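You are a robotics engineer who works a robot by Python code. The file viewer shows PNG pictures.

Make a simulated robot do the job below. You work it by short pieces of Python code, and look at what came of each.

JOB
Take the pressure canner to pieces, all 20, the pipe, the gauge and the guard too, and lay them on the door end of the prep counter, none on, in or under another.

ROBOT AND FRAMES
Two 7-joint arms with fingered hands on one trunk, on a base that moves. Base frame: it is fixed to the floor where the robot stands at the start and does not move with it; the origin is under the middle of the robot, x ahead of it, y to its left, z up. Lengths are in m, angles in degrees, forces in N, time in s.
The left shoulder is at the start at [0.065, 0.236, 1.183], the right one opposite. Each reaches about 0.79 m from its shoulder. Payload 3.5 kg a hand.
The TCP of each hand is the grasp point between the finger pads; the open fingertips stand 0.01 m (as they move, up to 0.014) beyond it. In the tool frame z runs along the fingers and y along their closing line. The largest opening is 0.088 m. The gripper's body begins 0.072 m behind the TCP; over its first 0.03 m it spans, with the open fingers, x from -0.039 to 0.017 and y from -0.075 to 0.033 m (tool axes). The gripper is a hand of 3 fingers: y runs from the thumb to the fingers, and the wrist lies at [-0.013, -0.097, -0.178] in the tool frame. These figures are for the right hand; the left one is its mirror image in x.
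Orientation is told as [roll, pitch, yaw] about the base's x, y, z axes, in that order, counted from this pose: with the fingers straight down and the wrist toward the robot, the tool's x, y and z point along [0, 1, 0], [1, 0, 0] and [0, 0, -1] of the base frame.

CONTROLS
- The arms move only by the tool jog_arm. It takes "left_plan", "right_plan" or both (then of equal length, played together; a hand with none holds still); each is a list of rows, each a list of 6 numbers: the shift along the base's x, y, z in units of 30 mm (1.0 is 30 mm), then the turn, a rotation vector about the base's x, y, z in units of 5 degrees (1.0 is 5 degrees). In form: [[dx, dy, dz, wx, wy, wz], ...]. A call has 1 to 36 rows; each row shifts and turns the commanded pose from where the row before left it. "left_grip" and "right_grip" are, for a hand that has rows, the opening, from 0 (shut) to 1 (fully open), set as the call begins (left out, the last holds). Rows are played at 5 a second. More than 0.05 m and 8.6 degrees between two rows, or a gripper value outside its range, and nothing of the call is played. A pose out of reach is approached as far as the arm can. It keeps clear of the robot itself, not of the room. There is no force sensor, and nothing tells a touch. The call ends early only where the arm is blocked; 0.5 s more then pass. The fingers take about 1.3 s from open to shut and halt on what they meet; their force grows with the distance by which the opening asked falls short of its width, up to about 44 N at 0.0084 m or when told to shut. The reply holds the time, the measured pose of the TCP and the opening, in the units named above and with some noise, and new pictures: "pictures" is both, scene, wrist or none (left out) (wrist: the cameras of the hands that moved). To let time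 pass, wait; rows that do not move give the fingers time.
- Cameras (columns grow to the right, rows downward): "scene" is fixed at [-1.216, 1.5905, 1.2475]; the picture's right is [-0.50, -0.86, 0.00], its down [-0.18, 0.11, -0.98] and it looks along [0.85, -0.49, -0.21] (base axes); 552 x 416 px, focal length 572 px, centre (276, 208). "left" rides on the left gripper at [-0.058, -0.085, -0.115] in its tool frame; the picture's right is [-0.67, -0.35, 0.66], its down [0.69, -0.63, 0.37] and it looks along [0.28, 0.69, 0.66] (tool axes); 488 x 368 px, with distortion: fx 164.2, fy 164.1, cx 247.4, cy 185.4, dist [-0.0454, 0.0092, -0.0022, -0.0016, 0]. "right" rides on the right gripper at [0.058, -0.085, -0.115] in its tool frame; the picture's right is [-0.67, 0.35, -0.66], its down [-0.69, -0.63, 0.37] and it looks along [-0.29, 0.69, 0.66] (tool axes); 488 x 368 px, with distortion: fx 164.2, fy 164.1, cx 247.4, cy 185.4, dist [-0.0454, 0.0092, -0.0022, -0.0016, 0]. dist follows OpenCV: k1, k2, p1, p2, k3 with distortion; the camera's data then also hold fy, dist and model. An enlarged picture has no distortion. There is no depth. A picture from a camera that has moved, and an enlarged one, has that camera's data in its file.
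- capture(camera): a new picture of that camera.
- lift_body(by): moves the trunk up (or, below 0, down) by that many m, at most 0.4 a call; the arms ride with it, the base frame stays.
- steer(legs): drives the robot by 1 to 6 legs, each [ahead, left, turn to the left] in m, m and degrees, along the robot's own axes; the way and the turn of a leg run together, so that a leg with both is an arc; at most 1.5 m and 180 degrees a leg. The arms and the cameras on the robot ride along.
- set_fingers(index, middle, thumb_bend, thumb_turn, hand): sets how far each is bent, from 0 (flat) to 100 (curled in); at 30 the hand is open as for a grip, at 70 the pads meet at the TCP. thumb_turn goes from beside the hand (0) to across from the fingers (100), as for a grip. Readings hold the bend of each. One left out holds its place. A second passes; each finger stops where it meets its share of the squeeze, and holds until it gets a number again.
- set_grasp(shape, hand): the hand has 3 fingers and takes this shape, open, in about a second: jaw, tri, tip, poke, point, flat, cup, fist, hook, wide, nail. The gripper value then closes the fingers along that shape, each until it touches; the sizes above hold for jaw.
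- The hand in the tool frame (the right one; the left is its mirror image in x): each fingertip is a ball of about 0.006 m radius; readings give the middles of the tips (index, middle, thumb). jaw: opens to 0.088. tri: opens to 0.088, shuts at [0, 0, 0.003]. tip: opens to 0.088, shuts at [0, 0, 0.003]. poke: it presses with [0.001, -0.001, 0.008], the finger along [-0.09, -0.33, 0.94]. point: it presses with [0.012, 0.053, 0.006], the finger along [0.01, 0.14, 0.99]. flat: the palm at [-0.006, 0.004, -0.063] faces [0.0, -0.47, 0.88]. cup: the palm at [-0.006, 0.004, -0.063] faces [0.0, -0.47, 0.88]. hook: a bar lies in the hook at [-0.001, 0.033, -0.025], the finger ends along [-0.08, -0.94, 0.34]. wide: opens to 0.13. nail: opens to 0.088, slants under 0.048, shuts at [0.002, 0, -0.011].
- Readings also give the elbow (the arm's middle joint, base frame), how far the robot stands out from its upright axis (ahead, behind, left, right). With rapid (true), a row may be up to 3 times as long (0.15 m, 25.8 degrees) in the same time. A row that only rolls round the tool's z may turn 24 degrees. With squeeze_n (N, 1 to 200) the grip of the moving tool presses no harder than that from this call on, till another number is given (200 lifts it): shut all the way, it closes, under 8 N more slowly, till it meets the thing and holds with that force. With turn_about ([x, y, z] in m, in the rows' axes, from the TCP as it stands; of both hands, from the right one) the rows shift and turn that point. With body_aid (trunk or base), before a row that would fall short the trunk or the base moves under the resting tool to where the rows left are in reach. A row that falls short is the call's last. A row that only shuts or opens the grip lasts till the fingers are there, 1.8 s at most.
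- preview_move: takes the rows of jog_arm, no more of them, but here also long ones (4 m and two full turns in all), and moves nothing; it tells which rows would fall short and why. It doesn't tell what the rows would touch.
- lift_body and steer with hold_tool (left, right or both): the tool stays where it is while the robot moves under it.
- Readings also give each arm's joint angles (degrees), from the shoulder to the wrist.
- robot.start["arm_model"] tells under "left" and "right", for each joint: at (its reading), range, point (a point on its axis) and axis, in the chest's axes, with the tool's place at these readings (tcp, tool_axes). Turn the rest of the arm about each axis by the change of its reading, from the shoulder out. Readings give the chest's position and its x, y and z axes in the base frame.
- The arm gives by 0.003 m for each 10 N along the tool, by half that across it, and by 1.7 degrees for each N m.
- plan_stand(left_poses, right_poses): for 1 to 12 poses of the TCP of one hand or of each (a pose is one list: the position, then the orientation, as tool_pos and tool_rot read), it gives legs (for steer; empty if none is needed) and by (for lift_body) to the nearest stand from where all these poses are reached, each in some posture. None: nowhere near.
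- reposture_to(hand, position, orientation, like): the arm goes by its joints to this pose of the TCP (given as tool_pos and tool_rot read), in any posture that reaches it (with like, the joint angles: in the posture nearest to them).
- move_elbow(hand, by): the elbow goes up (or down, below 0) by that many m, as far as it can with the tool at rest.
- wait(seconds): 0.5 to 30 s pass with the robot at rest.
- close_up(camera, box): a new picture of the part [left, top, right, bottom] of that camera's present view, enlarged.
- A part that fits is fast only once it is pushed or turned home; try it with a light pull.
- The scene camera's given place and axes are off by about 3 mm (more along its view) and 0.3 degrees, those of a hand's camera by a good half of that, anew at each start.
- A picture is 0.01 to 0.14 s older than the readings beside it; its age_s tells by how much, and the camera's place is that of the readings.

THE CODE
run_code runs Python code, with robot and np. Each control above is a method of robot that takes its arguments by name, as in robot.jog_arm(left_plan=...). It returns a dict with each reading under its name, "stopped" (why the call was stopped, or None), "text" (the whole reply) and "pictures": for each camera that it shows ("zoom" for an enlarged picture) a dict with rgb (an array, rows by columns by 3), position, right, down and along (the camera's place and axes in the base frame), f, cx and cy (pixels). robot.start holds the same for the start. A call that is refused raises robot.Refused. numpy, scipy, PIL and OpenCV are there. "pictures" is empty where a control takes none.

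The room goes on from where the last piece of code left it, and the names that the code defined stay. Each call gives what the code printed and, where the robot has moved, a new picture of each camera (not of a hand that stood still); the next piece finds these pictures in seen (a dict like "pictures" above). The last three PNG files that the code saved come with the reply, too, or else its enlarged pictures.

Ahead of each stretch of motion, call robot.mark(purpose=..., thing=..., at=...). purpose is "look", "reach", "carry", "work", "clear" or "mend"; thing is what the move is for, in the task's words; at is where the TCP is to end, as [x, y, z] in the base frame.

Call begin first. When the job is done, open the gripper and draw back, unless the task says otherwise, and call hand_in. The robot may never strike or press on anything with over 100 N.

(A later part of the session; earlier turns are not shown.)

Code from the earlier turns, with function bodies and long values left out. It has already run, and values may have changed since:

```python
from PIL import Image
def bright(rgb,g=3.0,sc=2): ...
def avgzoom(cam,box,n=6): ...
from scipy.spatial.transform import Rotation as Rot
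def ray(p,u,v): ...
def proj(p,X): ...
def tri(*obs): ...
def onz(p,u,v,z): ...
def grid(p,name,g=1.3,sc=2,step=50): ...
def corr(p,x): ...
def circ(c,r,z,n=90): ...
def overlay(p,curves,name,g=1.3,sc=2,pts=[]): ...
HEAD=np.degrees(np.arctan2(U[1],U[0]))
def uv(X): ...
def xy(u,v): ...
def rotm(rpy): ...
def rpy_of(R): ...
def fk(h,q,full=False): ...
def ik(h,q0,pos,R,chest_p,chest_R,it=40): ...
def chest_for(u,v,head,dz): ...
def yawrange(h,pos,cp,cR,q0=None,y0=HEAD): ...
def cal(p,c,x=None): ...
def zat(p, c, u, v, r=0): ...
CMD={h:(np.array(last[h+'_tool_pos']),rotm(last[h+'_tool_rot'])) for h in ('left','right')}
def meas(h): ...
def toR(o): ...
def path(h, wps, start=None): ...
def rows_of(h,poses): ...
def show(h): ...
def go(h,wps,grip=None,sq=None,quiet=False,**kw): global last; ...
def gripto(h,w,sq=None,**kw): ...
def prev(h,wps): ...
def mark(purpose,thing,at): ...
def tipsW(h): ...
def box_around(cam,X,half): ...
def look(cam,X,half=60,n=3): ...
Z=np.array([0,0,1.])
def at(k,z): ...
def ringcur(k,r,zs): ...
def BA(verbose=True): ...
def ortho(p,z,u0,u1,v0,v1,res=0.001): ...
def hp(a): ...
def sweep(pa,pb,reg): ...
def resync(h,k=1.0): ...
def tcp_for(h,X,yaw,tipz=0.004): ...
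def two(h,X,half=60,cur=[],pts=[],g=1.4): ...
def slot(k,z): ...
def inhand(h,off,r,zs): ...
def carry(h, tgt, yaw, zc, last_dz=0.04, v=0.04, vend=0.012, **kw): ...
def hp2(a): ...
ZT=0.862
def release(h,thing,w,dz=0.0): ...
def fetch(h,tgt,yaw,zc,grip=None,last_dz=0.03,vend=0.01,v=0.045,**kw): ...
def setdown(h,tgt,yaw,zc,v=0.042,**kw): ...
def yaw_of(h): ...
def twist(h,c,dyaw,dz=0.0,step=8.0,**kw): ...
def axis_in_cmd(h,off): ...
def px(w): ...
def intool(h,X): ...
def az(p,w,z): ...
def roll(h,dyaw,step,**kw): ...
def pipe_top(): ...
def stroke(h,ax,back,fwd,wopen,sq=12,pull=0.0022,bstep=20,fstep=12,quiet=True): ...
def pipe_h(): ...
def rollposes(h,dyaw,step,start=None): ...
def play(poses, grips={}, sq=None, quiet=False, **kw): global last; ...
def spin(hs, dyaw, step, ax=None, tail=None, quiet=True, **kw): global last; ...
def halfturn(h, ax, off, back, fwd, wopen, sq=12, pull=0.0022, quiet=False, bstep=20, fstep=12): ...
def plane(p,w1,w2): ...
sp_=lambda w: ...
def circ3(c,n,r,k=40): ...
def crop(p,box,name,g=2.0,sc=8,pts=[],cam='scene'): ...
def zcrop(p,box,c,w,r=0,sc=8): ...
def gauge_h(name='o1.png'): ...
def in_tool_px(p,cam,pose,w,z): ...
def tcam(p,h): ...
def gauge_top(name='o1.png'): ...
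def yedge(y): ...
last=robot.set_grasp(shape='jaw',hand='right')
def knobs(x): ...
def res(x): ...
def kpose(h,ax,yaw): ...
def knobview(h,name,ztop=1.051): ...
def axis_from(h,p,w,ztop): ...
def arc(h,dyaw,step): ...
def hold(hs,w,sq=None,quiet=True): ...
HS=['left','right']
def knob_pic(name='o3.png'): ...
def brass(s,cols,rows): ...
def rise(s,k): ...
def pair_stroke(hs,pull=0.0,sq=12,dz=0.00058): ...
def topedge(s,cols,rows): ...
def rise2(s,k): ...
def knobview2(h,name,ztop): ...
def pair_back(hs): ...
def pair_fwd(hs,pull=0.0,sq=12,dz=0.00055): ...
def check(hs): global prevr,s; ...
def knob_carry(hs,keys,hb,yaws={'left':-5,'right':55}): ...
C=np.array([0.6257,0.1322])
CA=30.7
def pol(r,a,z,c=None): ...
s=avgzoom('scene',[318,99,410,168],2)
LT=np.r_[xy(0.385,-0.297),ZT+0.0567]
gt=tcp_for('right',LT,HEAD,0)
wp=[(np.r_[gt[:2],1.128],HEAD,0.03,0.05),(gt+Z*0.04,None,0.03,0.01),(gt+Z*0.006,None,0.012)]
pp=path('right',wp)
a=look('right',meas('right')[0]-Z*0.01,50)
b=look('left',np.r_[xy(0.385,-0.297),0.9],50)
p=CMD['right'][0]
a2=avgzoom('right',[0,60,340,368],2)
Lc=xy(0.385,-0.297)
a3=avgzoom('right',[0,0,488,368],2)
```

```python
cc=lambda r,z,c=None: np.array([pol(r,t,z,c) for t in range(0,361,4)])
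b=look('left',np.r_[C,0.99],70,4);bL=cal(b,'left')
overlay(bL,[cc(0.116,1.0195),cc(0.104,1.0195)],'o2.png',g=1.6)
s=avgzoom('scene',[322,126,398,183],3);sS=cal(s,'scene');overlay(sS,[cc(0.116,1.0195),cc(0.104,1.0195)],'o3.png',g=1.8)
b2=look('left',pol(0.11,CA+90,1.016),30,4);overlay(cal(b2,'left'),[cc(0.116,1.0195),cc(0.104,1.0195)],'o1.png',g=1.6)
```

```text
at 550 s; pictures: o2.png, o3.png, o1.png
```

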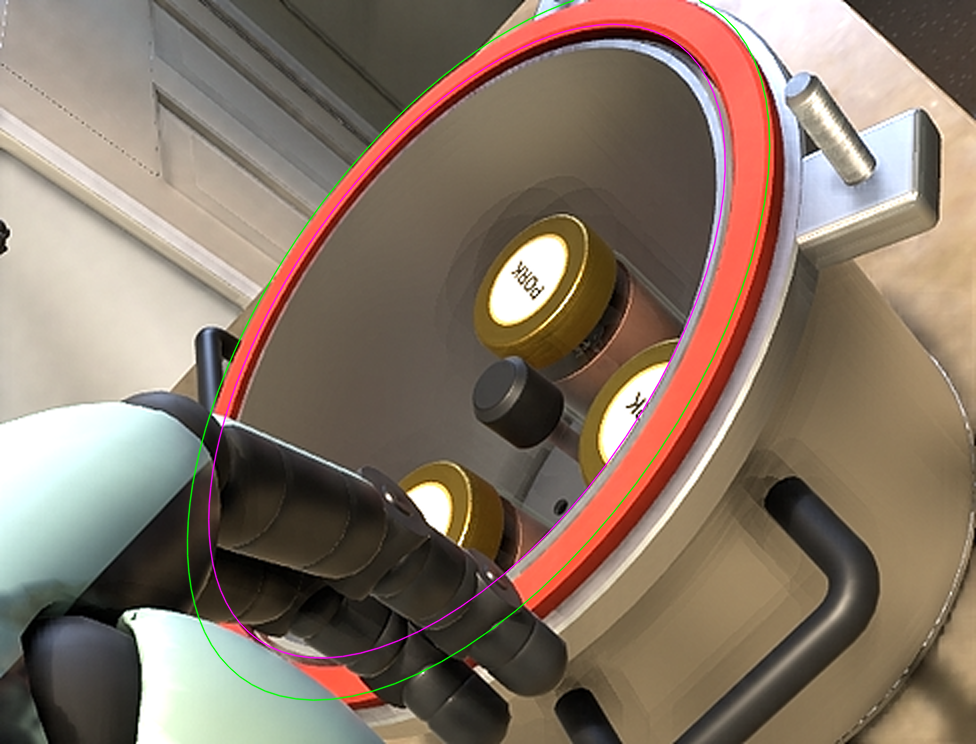

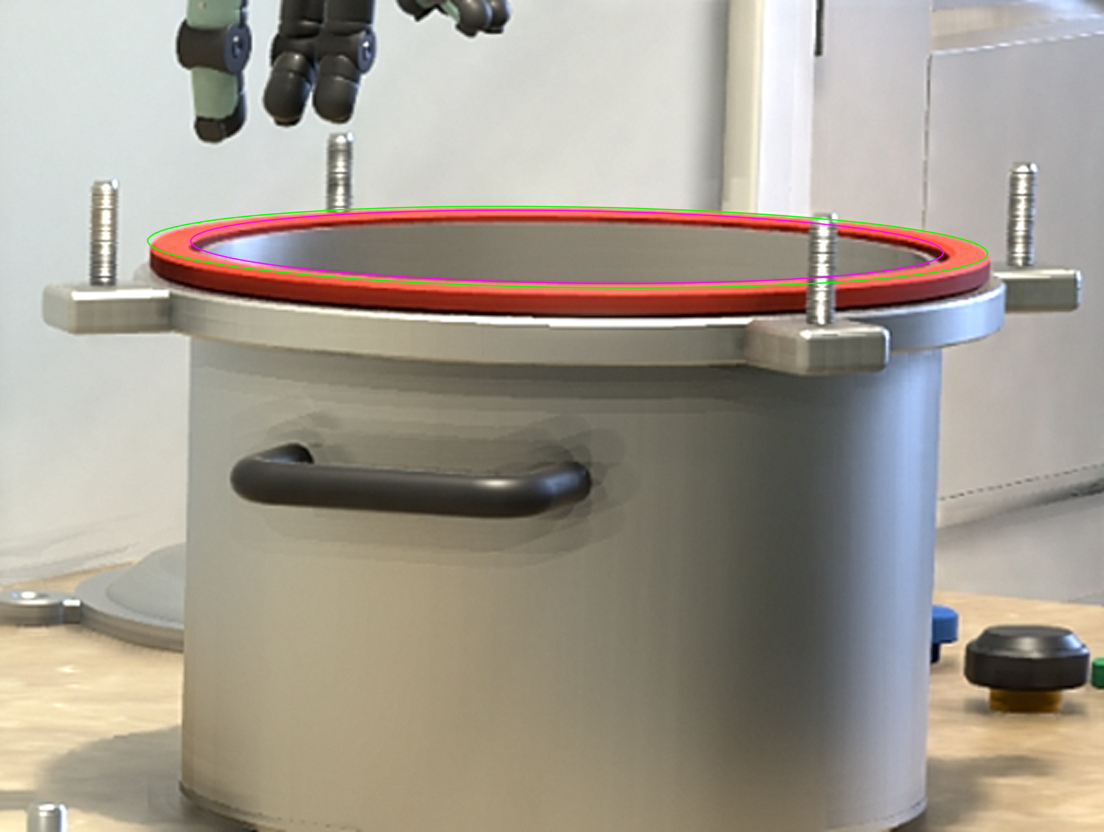

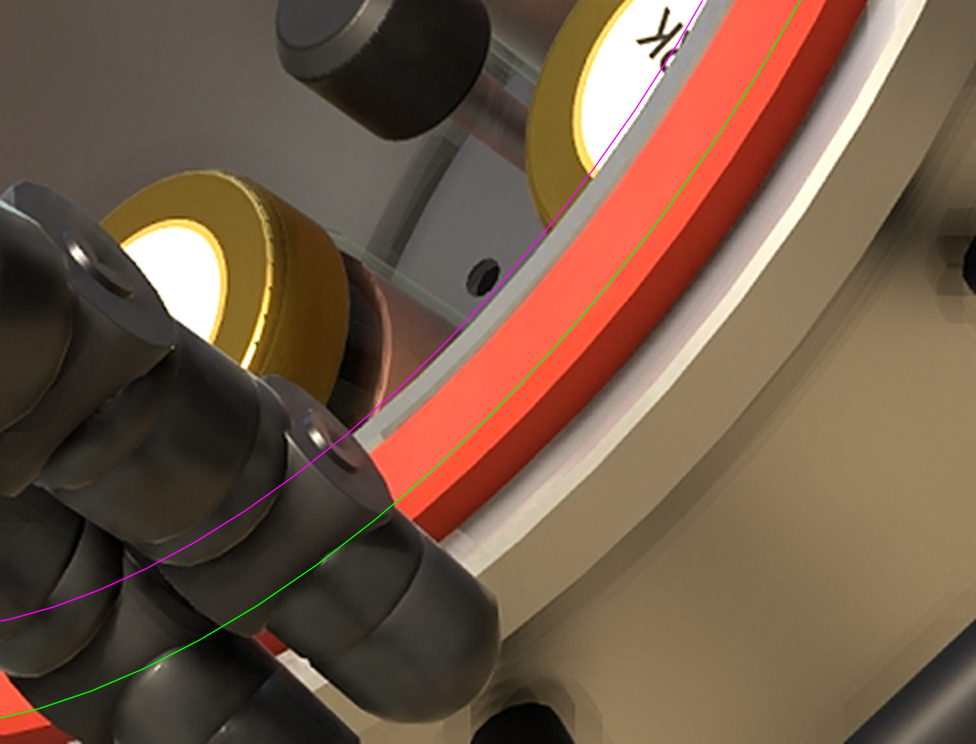

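```python
from scipy.ndimage import map_coordinates
from scipy.optimize import least_squares
def cmdcam(p,h):
    t=tcam(p,h);q=dict(t);pos,R=CMD[h]
    q['position']=pos+R@np.array(t['position'])
    for k in ('right','down','along'): q[k]=R@np.array(t[k])
    return q
def ring_edges(p,c,z,angs,thr=None,rr=np.arange(0.092,0.130,0.0002)):
    im=p['rgb'];red=im[...,0]-0.5*(im[...,1]+im[...,2]);out=[]
    for a in angs:
        X=np.array([pol(r,a,z,c) for r in rr]);w=proj(p,X)
        if w.min()<1 or w[:,0].max()>im.shape[1]-2 or w[:,1].max()>im.shape[0]-2: continue
        v=map_coordinates(red,[w[:,1],w[:,0]],order=1)
        if v.max()<80: continue
        k=np.where(v>0.8*v.max())[0];out.append((a,rr[k[0]],rr[k[-1]],v.max(),X[k[0]],X[k[-1]]))
    return out
def fitc(X):
    f=lambda x: np.hypot(X[:,0]-x[0],X[:,1]-x[1])-x[2]
    r=least_squares(f,[C[0],C[1],0.11],loss='soft_l1',f_scale=0.0003);return r.x,np.std(f(r.x))
for nm,pc in [('cal',bL),('cmd',cmdcam(b,'left'))]:
  print(nm,np.round(pc['position'],4))
  for z in [1.016,1.018,1.020]:
    E=ring_edges(pc,C,z,list(range(125,345,4)))
    mid=np.array([(e[4]+e[5])/2 for e in E]);x,sd=fitc(mid)
    print(z,len(E),np.round(x,4),round(sd,5),'w',np.round(np.median([e[2]-e[1] for e in E]),4),'near',[(round(e[1],4),round(e[2],4)) for e in E[:3]])
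```

```text
cal [0.4262 0.3593 1.1894]
1.016 41 [0.6281 0.1306 0.1124] 0.00027 w 0.0104 near [(np.float64(0.1048), np.float64(0.1152)), (np.float64(0.1046), np.float64(0.115)), (np.float64(0.1046), np.float64(0.115))]
1.018 39 [0.6257 0.1332 0.1111] 0.00027 w 0.0104 near [(np.float64(0.107), np.float64(0.1172)), (np.float64(0.107), np.float64(0.1172)), (np.float64(0.1068), np.float64(0.1172))]
1.02 39 [0.6234 0.1359 0.1098] 0.00025 w 0.0102 near [(np.float64(0.1092), np.float64(0.1194)), (np.float64(0.1092), np.float64(0.1194)), (np.float64(0.109), np.float64(0.1194))]
cmd [0.4229 0.3611 1.19  ]
1.016 41 [0.6233 0.1334 0.1115] 0.00011 w 0.0104 near [(np.float64(0.1088), np.float64(0.119)), (np.float64(0.1088), np.float64(0.119)), (np.float64(0.1088), np.float64(0.1192))]
1.018 41 [0.621  0.136  0.1102] 0.0001 w 0.0102 near [(np.float64(0.111), np.float64(0.121)), (np.float64(0.111), np.float64(0.1212)), (np.float64(0.1112), np.float64(0.1214))]
1.02 39 [0.6187 0.1386 0.1089] 0.00013 w 0.01 near [(np.float64(0.1132), np.float64(0.1232)), (np.float64(0.1132), np.float64(0.1234)), (np.float64(0.1134), np.float64(0.1234))]
at 550 s; pictures: none, as the robot has not moved
```

```python
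GA=CA+90
CG=np.array([0.6225,0.1350])
mark('reach','gasket',pol(0.11,GA,1.008,CG))
last=robot.set_grasp(shape='nail',hand='left')
print({k:last[k] for k in last if k.startswith('left_')})
pl=CMD['left'][0].copy();pr=CMD['right'][0].copy()
tl=pol(0.11,GA,1.028,CG);tr=pol(0.185,CA-90,1.11)
ps={'left':path('left',[(tl+Z*0.03,None,0.022,0.02),(tl,None,0.01)]),
    'right':path('right',[(tr,45,0.03)])}
for h in HS:
    r=robot.preview_move(**{h+'_plan':rows_of(h,ps[h])});print(h,len(ps[h]),r['text'][:300])
play(ps,grips={'left':0.024,'right':0.066},sq=10)
G=pol(0.11,GA,1.018,CG)
a=look('left',G+Z*0.008,45,4);overlay(cmdcam(a,'left'),[cc(0.116,1.0183,CG),cc(0.104,1.0183,CG)],'o1.png',g=1.5)
b=look('right',G+Z*0.01,25,4);overlay(cmdcam(b,'right'),[cc(0.116,1.0183,CG),cc(0.104,1.0183,CG)],'o2.png',g=1.5)
s=look('scene',G+Z*0.01,12,4);overlay(cal(s,'scene'),[],'o3.png',g=1.8,pts=[G])
```

```text
{'left_tool_pos': [0.5178, 0.3161, 1.075], 'left_tool_rot': [-0.1, -0.1, -59.1], 'left_opening': 0.086, 'left_shape': 'nail', 'left_bend': [31.0, 92.0, 30.0, 97.0], 'left_fingertips': [[-0.0004, 0.0473, 0.0012], [0.0075, -0.002, -0.0379], [-0.0007, -0.0499, 0.0014]], 'left_joint angles': [114.3, 83.8, -106.8, 108.1, 155.7, -59.0, -38.1], 'left_elbow': [0.2008, 0.4722, 1.3094]}
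left 8 every row is in reach
left fingertips at the last pose, as now bent (base frame): [[0.591, 0.187, 1.027], [0.571, 0.234, 1.067], [0.541, 0.271, 1.028]]
right 8 every row is in reach
right fingertips at the last pose, as now bent (base frame): [[0.713, -0.027, 1.113], [0.721, -0.035, 1.114], [0.734, -0.013, 1.118]]
t=553.5 left pos [0.566  0.2267 1.0301] rot [-0.1, -0.1, -59.1] err mm [-0.3 -2.9  2.1] deg [-0.1  0.   0.2] open 0.0236 tips [[-0.0011, 0.0182, -0.0101], [0.0068, -0.0027, -0.0391], [-0.0008, -0.0194, -0.0109]] q [109.3, 67.5, -103.8, 107.7, 142.2, -43.9, -28.2] stop None
t=553.5 right pos [ 0.7198 -0.0256  1.1116] rot [-0.1, 0.3, 44.4] err mm [-0.4  1.3  1.6] deg [-0.3  0.1 -0.6] open 0.0678 tips [[0.0052, 0.0387, 0.0044], [-0.0094, 0.0386, 0.0036], [-0.0005, -0.0403, 0.0019]] q [87.3, 73.1, -60.5, 111.4, 103.9, -80.9, 61.9] stop None
at 554 s; pictures: scene, right, left, o1.png, o2.png, o3.png
```

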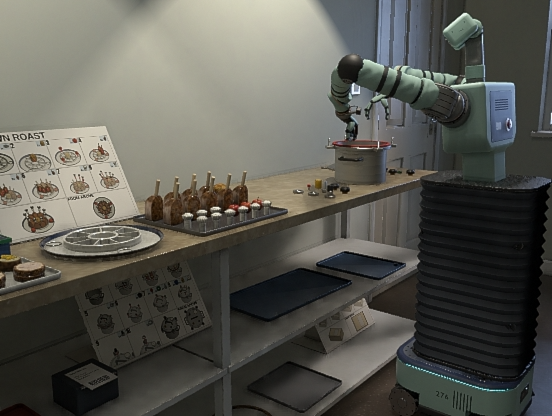

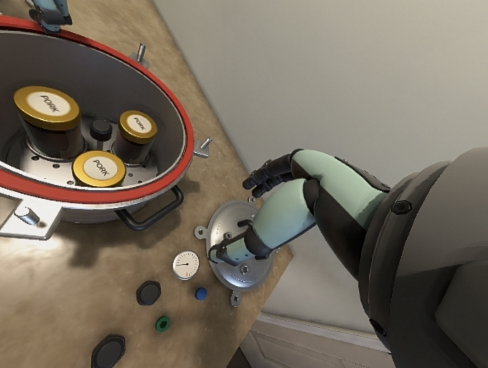

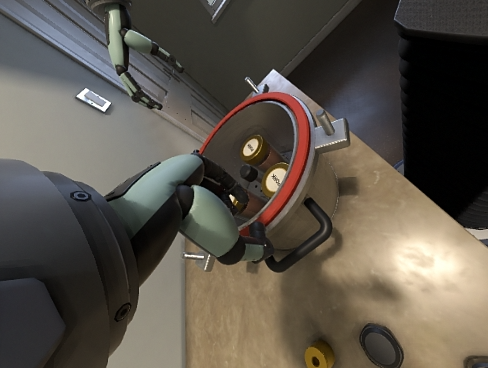

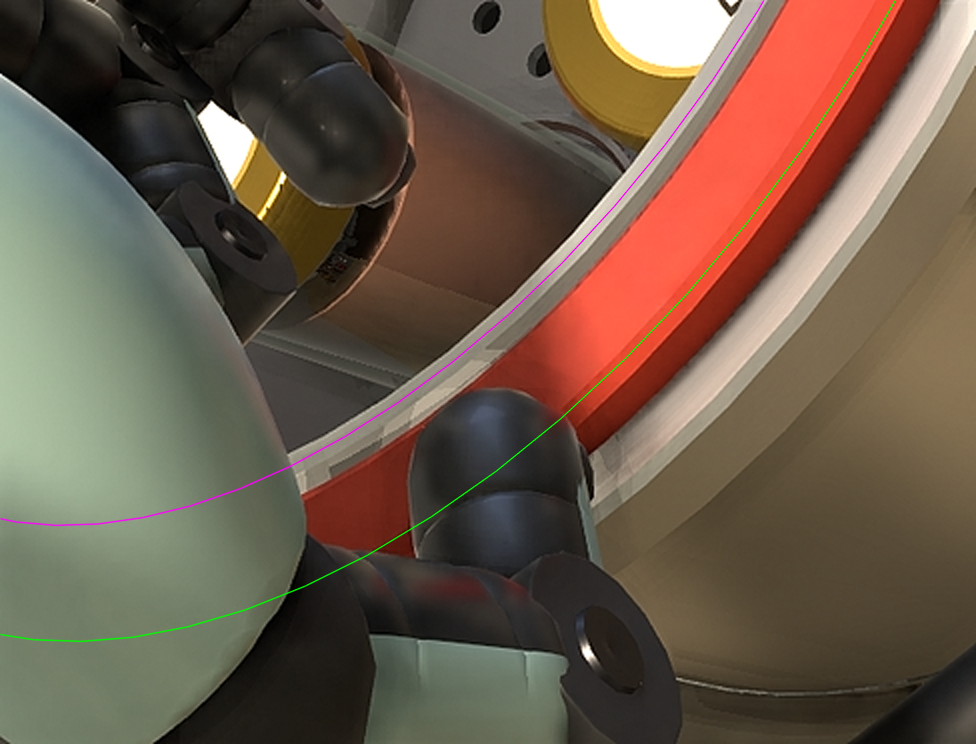

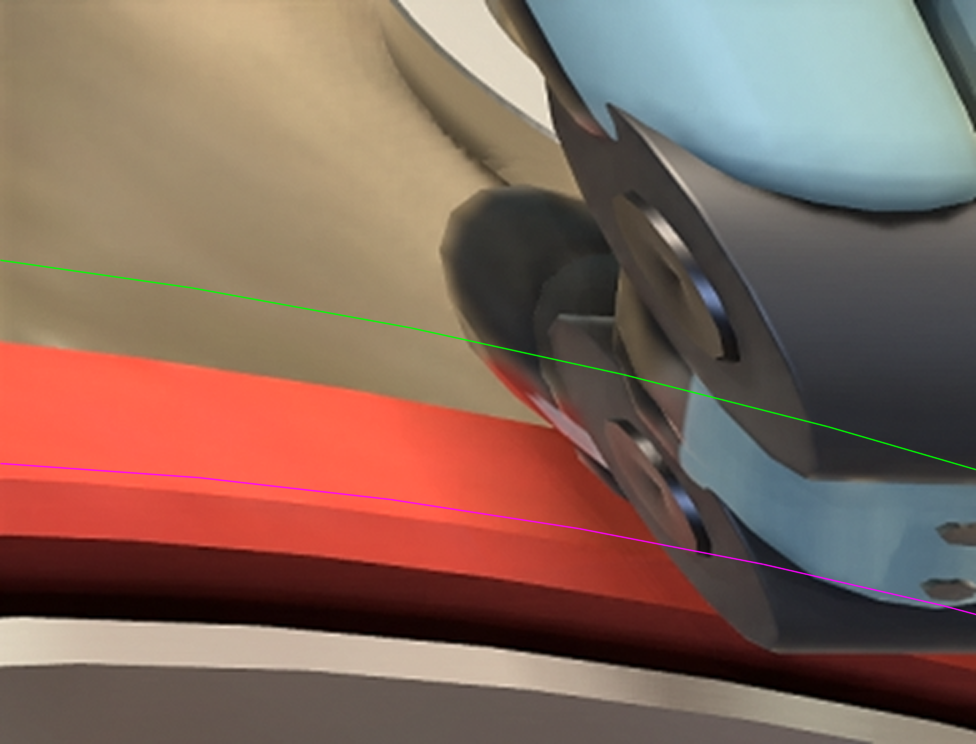

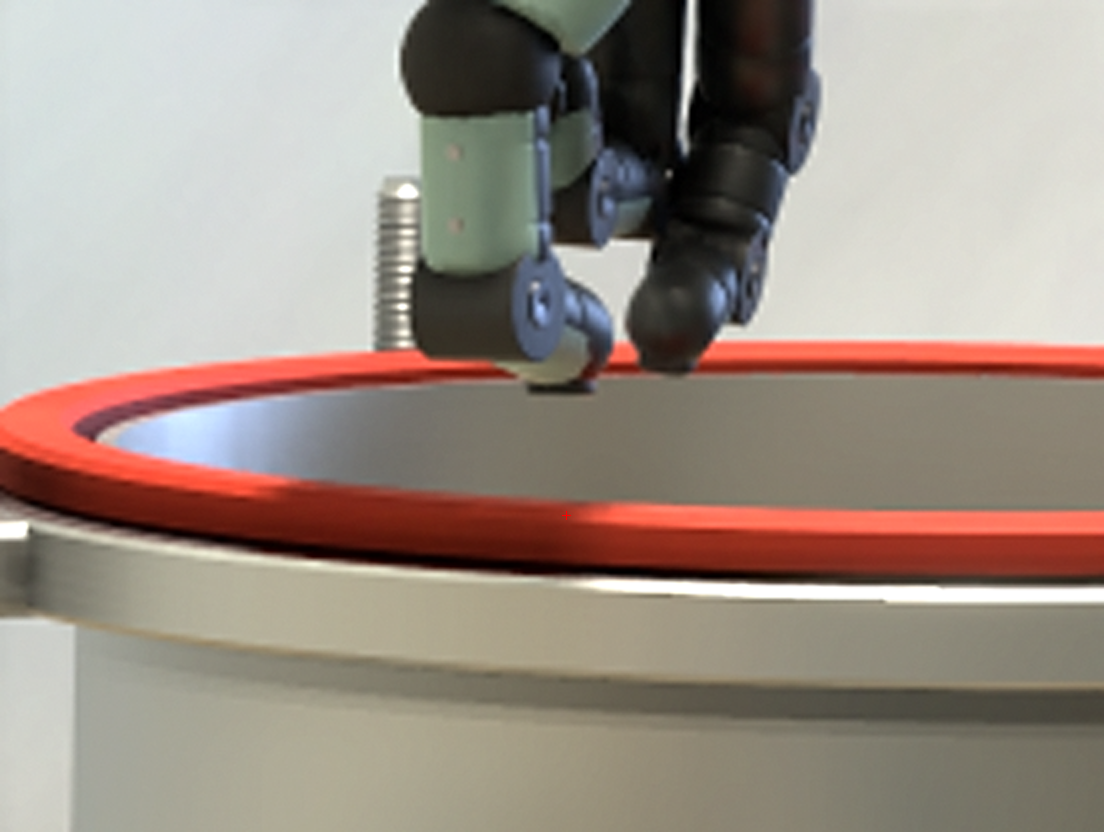

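```python
tg=pol(0.1105,GA,1.0075,CG)
go('left',[(tg+Z*0.005,None,0.008,0.002),(tg,None,0.004)],grip=0.020)
a=look('left',G,45,4);overlay(cmdcam(a,'left'),[cc(0.114,1.0187,CG),cc(0.106,1.0187,CG)],'o1.png',g=1.5)
s=look('scene',G+Z*0.005,12,4);overlay(cal(s,'scene'),[],'o3.png',g=1.8,pts=[G])
```

```text
t=554.8 left pos [0.5645 0.2285 1.0079] rot [-0.1, -0.1, -59.1] err mm [-1.6 -1.5  0.4] deg [-0.1  0.   0.2] open 0.0205 tips [[-0.0022, 0.0166, -0.0112], [0.0067, -0.0031, -0.0399], [-0.0018, -0.0164, -0.0113]] q [108.8, 66.9, -106.2, 108.1, 141.4, -40.6, -30.6] stop None
at 555 s; pictures: scene, left, o1.png, o3.png
```

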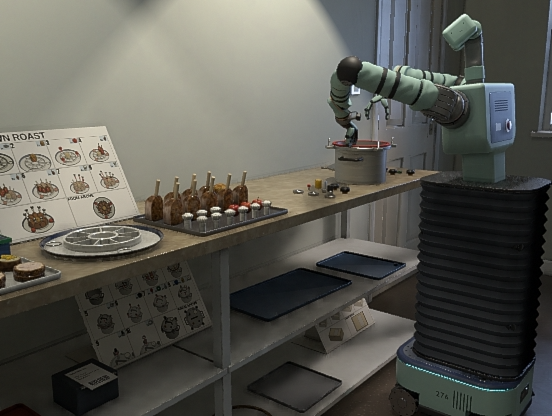

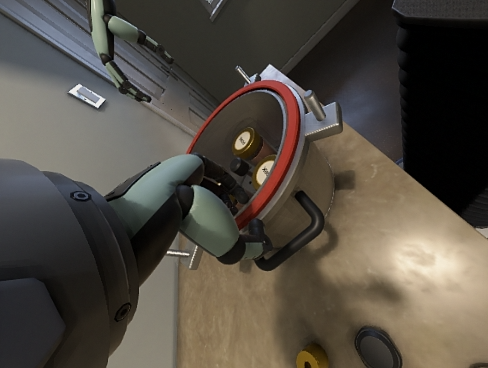

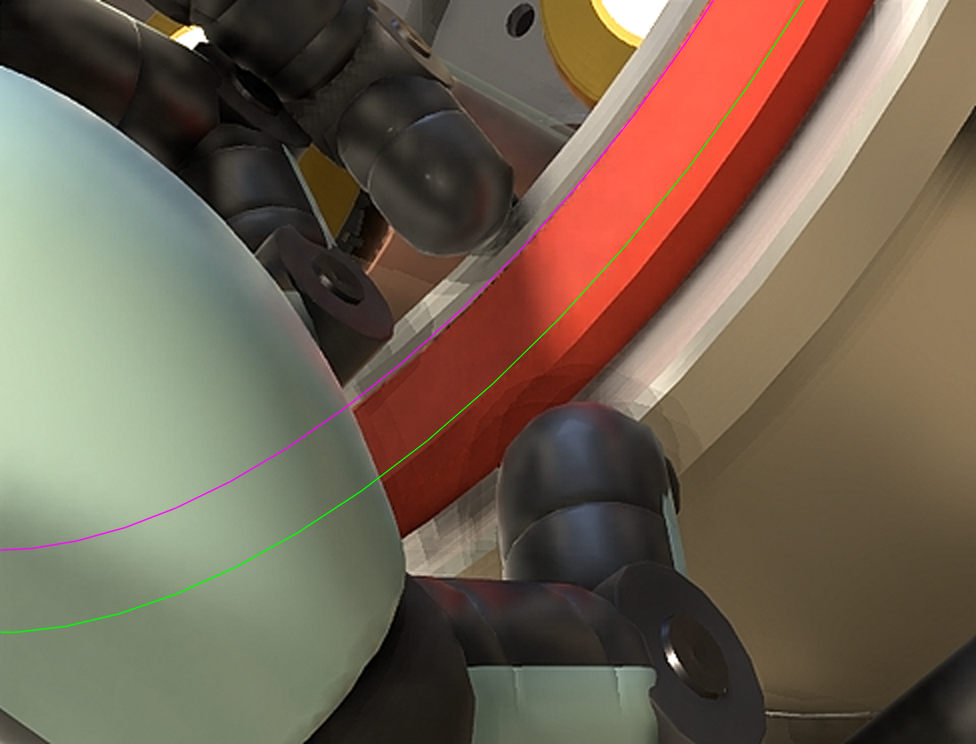

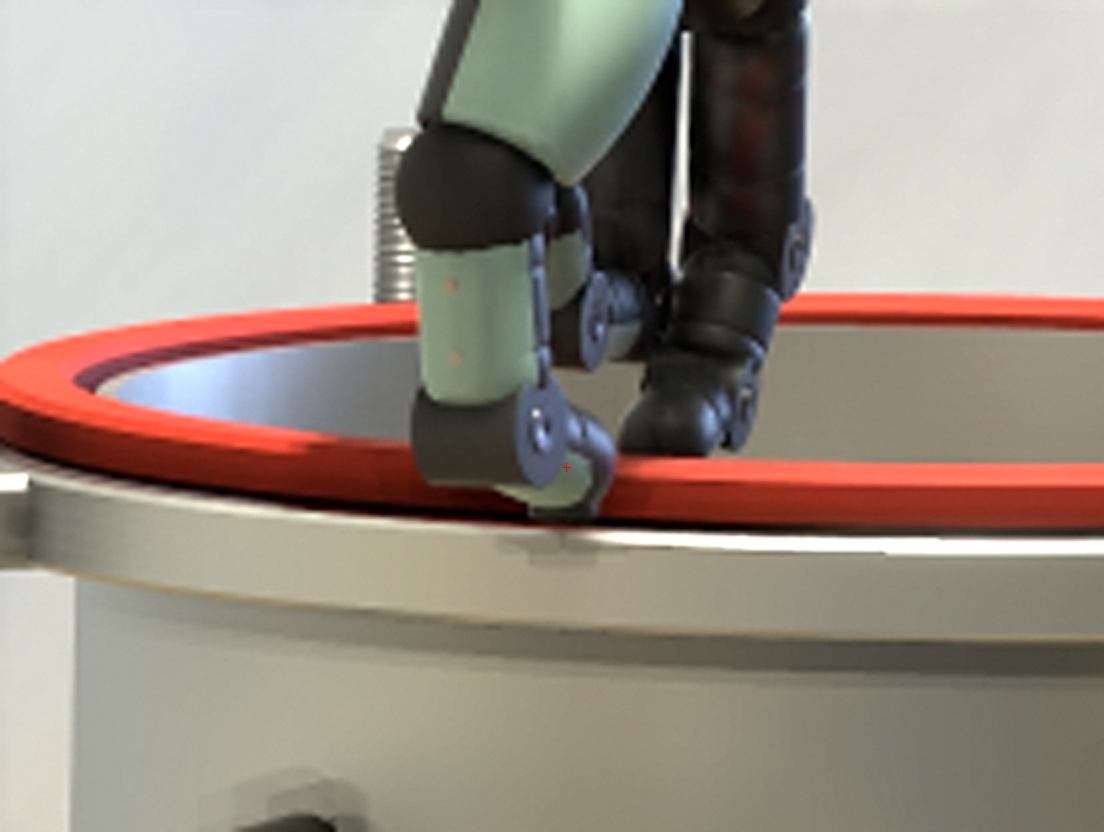

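```python
tg=pol(0.1107,GA,1.0062,CG)
go('left',[(tg,None,0.004)],quiet=True)
gripto('left',0.0,sq=10)
s0=look('scene',G+Z*0.005,12,3)
mark('carry','gasket',np.r_[xy(0.312,0.323),ZT])
go('left',[(tg+Z*0.008,None,0.004)])
s1=look('scene',G+Z*0.005,12,3)
Image.fromarray(np.hstack([bright(q['rgb'],1.8,1) for q in (s0,s1)])).save('o2.png')
a=look('left',G,45,4);overlay(cmdcam(a,'left'),[],'o1.png',g=1.5)
s=avgzoom('scene',[322,120,398,177],3);overlay(cal(s,'scene'),[],'o3.png',g=1.8)
```

```text
t=560.4 left pos [0.565  0.2293 1.0056] rot [-0.1, -0.1, -59.1] err mm [-1.  -0.9 -0.6] deg [-0.1  0.   0.2] open 0.0183 tips [[-0.0019, 0.016, -0.0113], [0.0071, -0.0032, -0.044], [-0.0022, -0.0113, -0.0138]] q [108.8, 66.9, -106.3, 108.3, 141.1, -40.4, -30.5] stop None
t=562.8 left pos [0.5647 0.2291 1.0161] rot [-0.1, -0.1, -59.1] err mm [-1.3 -1.1  1.9] deg [-0.1  0.   0.2] open 0.0112 tips [[-0.0025, 0.0117, -0.011], [0.0067, -0.0027, -0.042], [-0.0025, -0.0098, -0.0119]] q [109.5, 67.4, -105.8, 108.3, 141.9, -41.8, -29.9] stop None
at 563 s; pictures: scene, left, o2.png, o1.png, o3.png
```

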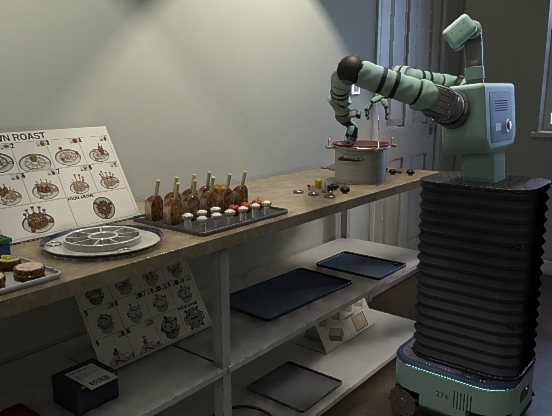

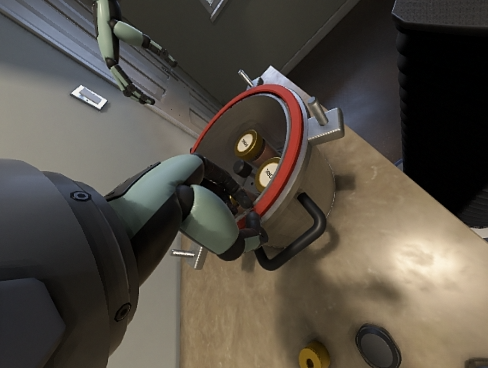

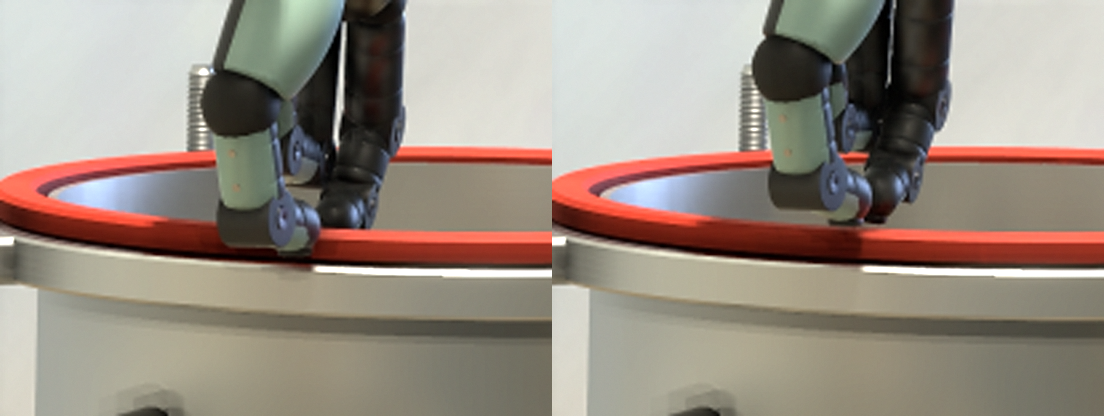

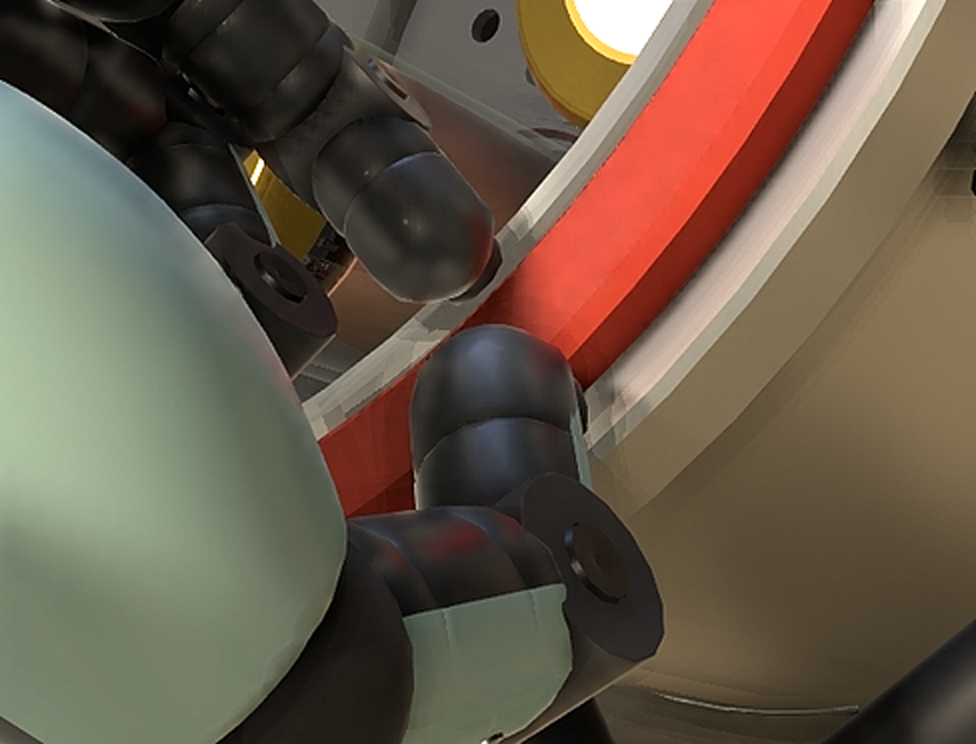

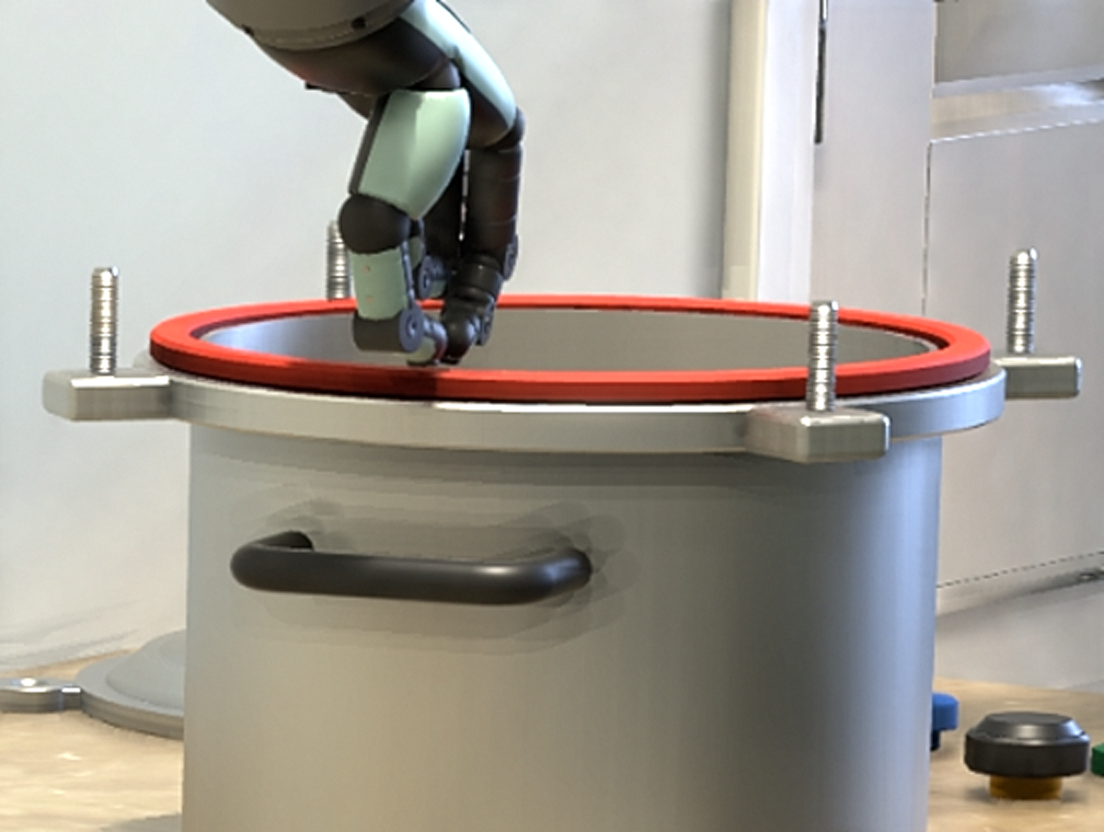

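```python
mark('mend','gasket',tg)
tg=pol(0.1105,GA,1.0058,CG)
gripto('left',0.0155,sq=6)
go('left',[(tg,None,0.004)])
sa=look('scene',G+Z*0.005,12,3)
a=look('left',G,45,3);overlay(cmdcam(a,'left'),[],'o1.png',g=1.5)
overlay(cal(sa,'scene'),[],'o3.png',g=1.8)
```

```text
t=563.7 left pos [0.5649 0.229  1.0161] rot [-0.1, -0.1, -59.1] err mm [-1.1 -1.2  1.9] deg [-0.1  0.   0.2] open 0.0146 tips [[-0.0028, 0.014, -0.0101], [0.0078, -0.0029, -0.0397], [-0.0018, -0.014, -0.0122]] q [109.5, 67.4, -105.8, 108.3, 142.0, -41.8, -29.9] stop None
t=564.6 left pos [0.5649 0.2285 1.0091] rot [0.0, -0.2, -59.1] err mm [-1.2 -1.5  3.3] deg [-0.2 -0.1  0.2] open 0.0149 tips [[-0.0025, 0.0126, -0.0113], [0.0078, -0.0029, -0.0397], [-0.0018, -0.014, -0.0122]] q [108.6, 66.8, -105.7, 108.0, 141.1, -40.8, -30.1] stop None
at 565 s; pictures: scene, left, o1.png, o3.png
```

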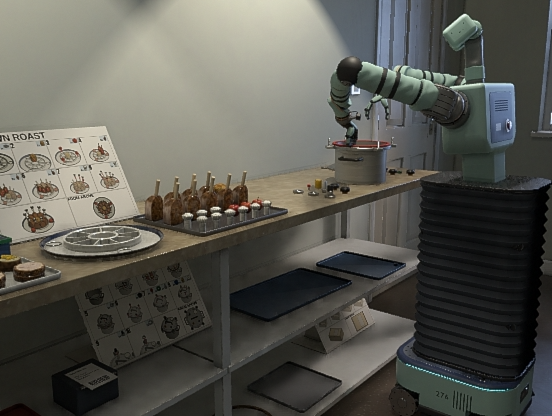

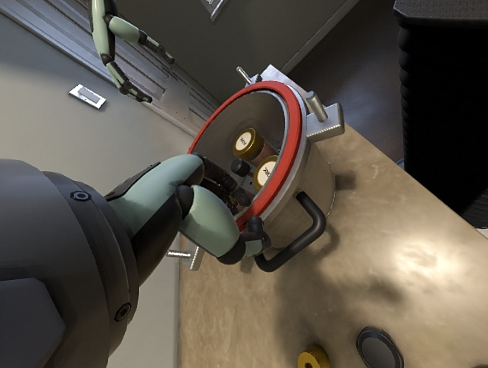

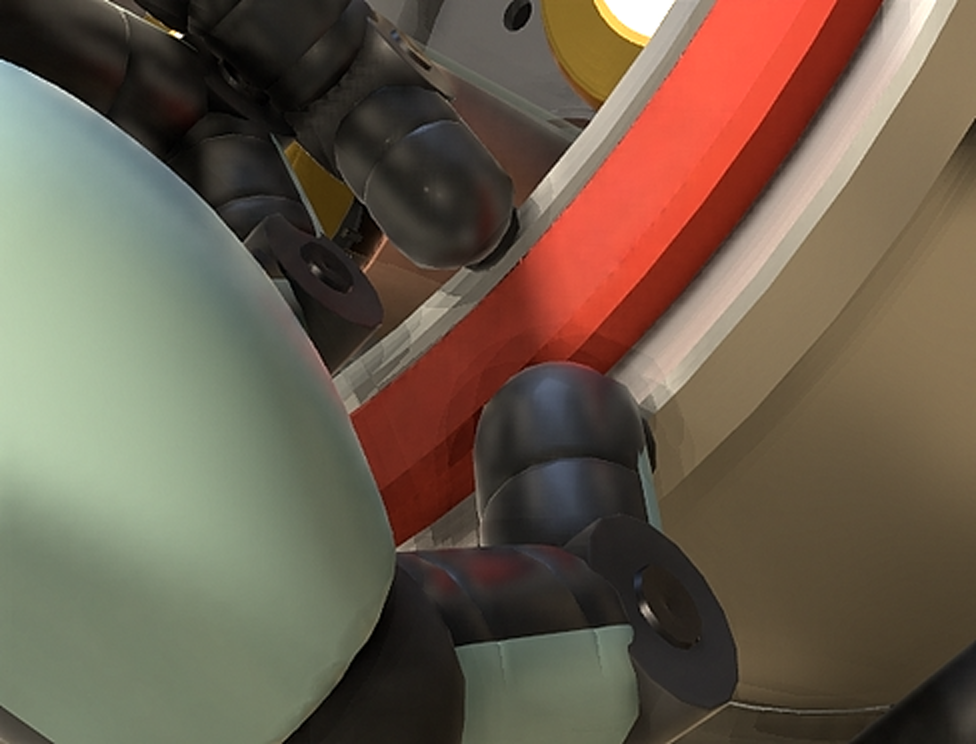

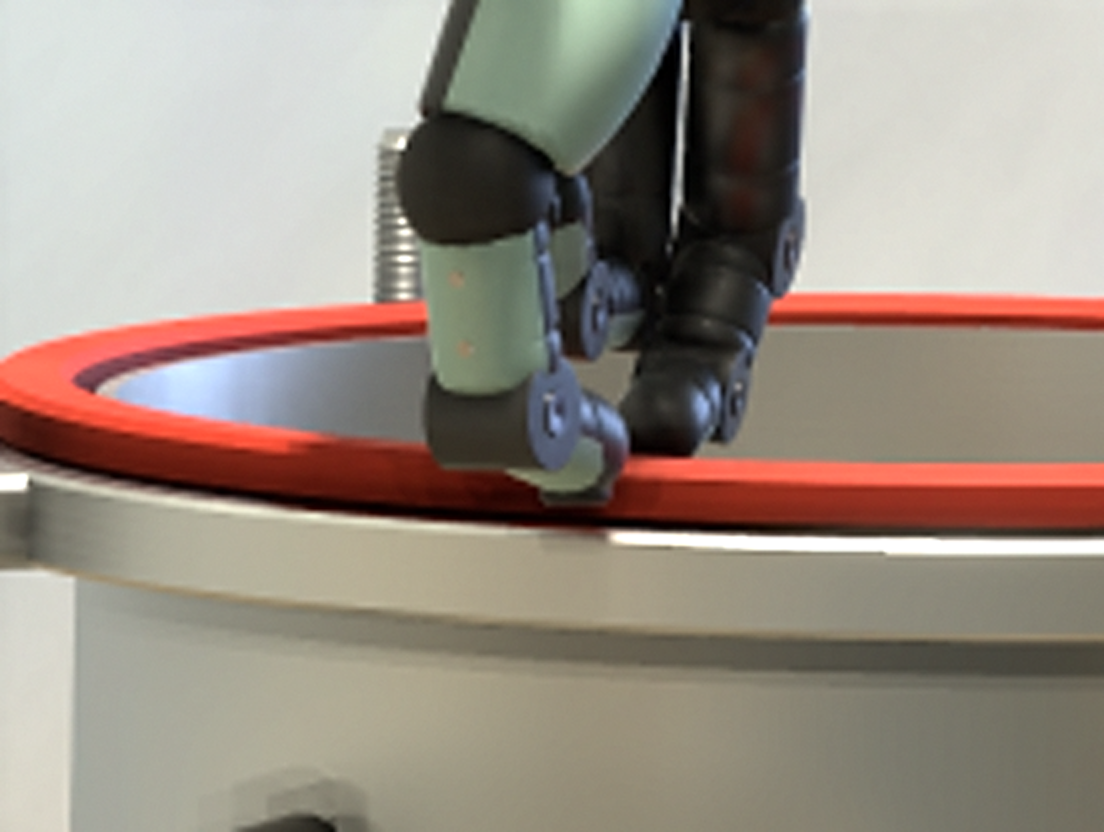

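```python
p0,R0=CMD['left'];piv=np.array([0,0.009,-0.005])
R1=R0@Rot.from_euler('x',-5.5,degrees=True).as_matrix()
p1=p0+R0@piv-R1@piv+Z*0.0005
play({'left':[(p1,R1)]})
sa=look('scene',G+Z*0.005,12,3)
gripto('left',0.0,sq=6)
s0=look('scene',G+Z*0.005,12,3)
a=look('left',G,45,3);overlay(cmdcam(a,'left'),[],'o1.png',g=1.5)
Image.fromarray(np.hstack([bright(q['rgb'][100:330,180:460],1.8,2) for q in (sa,s0)])).save('o2.png')
```

```text
t=565.3 left pos [0.5664 0.2283 1.01  ] rot [-0.3, -5.6, -59.1] err mm [ 0.  -1.3  4.5] deg [-0.2  0.2  0.2] open 0.0162 tips [[-0.0018, 0.0138, -0.011], [0.0078, -0.0029, -0.0397], [-0.0018, -0.014, -0.0122]] q [103.4, 69.4, -101.4, 108.5, 143.6, -38.6, -36.0] stop None
t=566.6 left pos [0.5669 0.2276 1.0096] rot [-0.3, -5.4, -59.0] err mm [ 0.5 -2.   4.1] deg [-0.1  0.3  0.3] open 0.0081 tips [[-0.0026, 0.0092, -0.0104], [0.0063, -0.0031, -0.0434], [-0.0016, -0.0096, -0.0122]] q [103.4, 69.3, -101.4, 108.5, 143.6, -38.5, -35.9] stop None
at 567 s; pictures: scene, left, o1.png, o2.png
```

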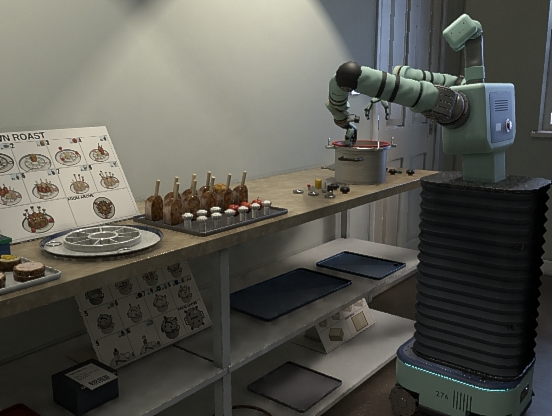

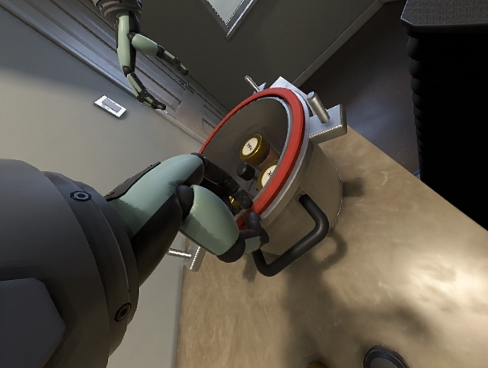

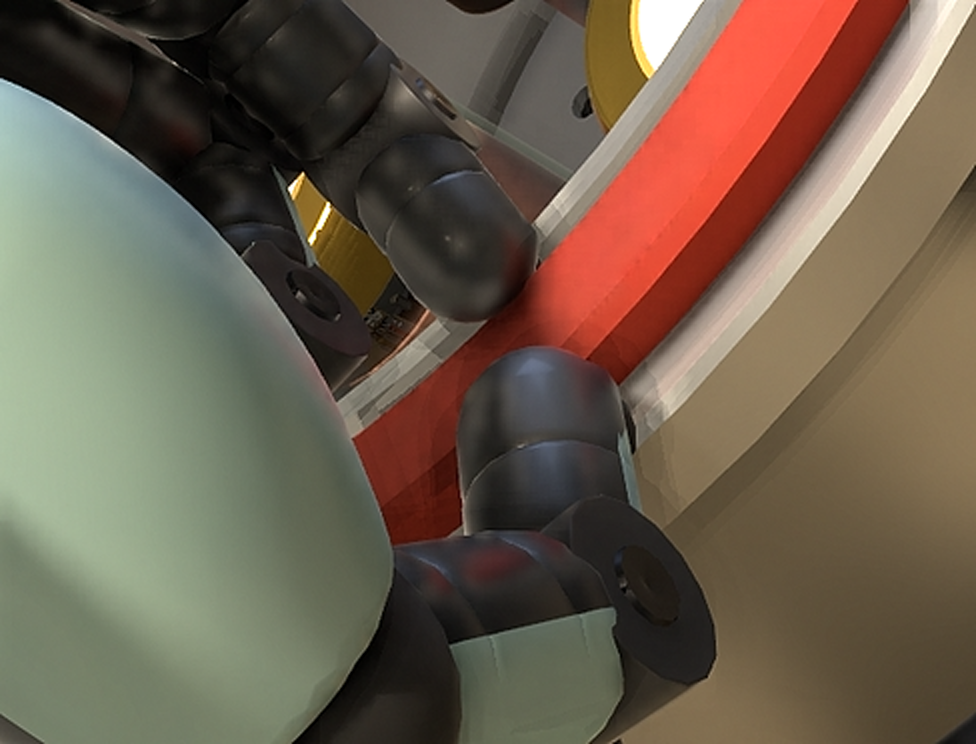

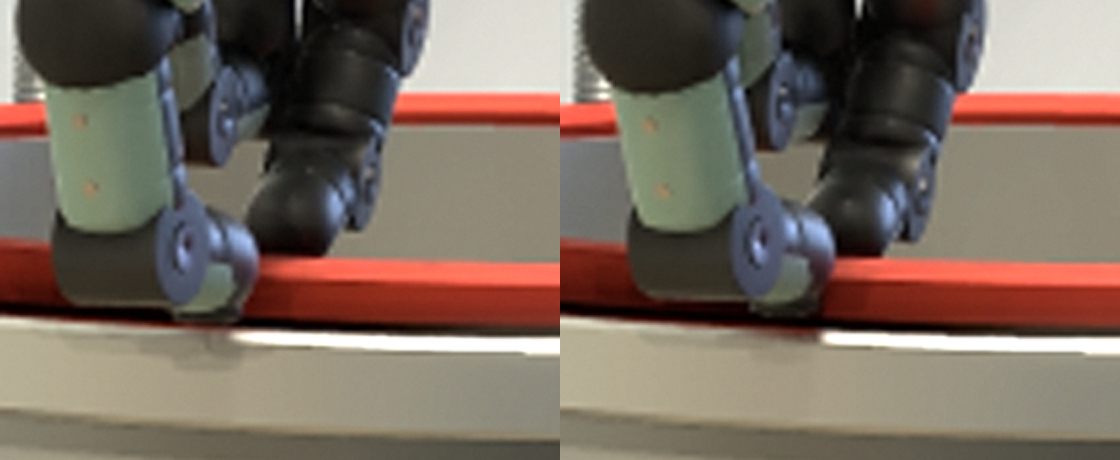

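```python
mark('carry','gasket',np.r_[xy(0.312,0.323),ZT])
go('left',[(p1+Z*0.012,None,0.004)])
s1=look('scene',G+Z*0.005,12,3);overlay(cal(s1,'scene'),[],'o2.png',g=1.8)
a=look('left',G,45,4);overlay(cmdcam(a,'left'),[],'o1.png',g=1.5)
s=avgzoom('scene',[322,120,398,177],3);overlay(cal(s,'scene'),[],'o3.png',g=1.8)
```

```text
t=567.5 left pos [0.5673 0.2283 1.0191] rot [-0.3, -5.3, -59.0] err mm [ 0.9 -1.3  1.6] deg [0.  0.4 0.3] open 0.0057 tips [[-0.0029, 0.0091, -0.0102], [0.0074, -0.0026, -0.0493], [-0.0016, -0.0097, -0.0107]] q [104.3, 70.0, -100.8, 108.5, 144.4, -40.3, -35.0] stop None
at 568 s; pictures: scene, left, o2.png, o1.png, o3.png
```

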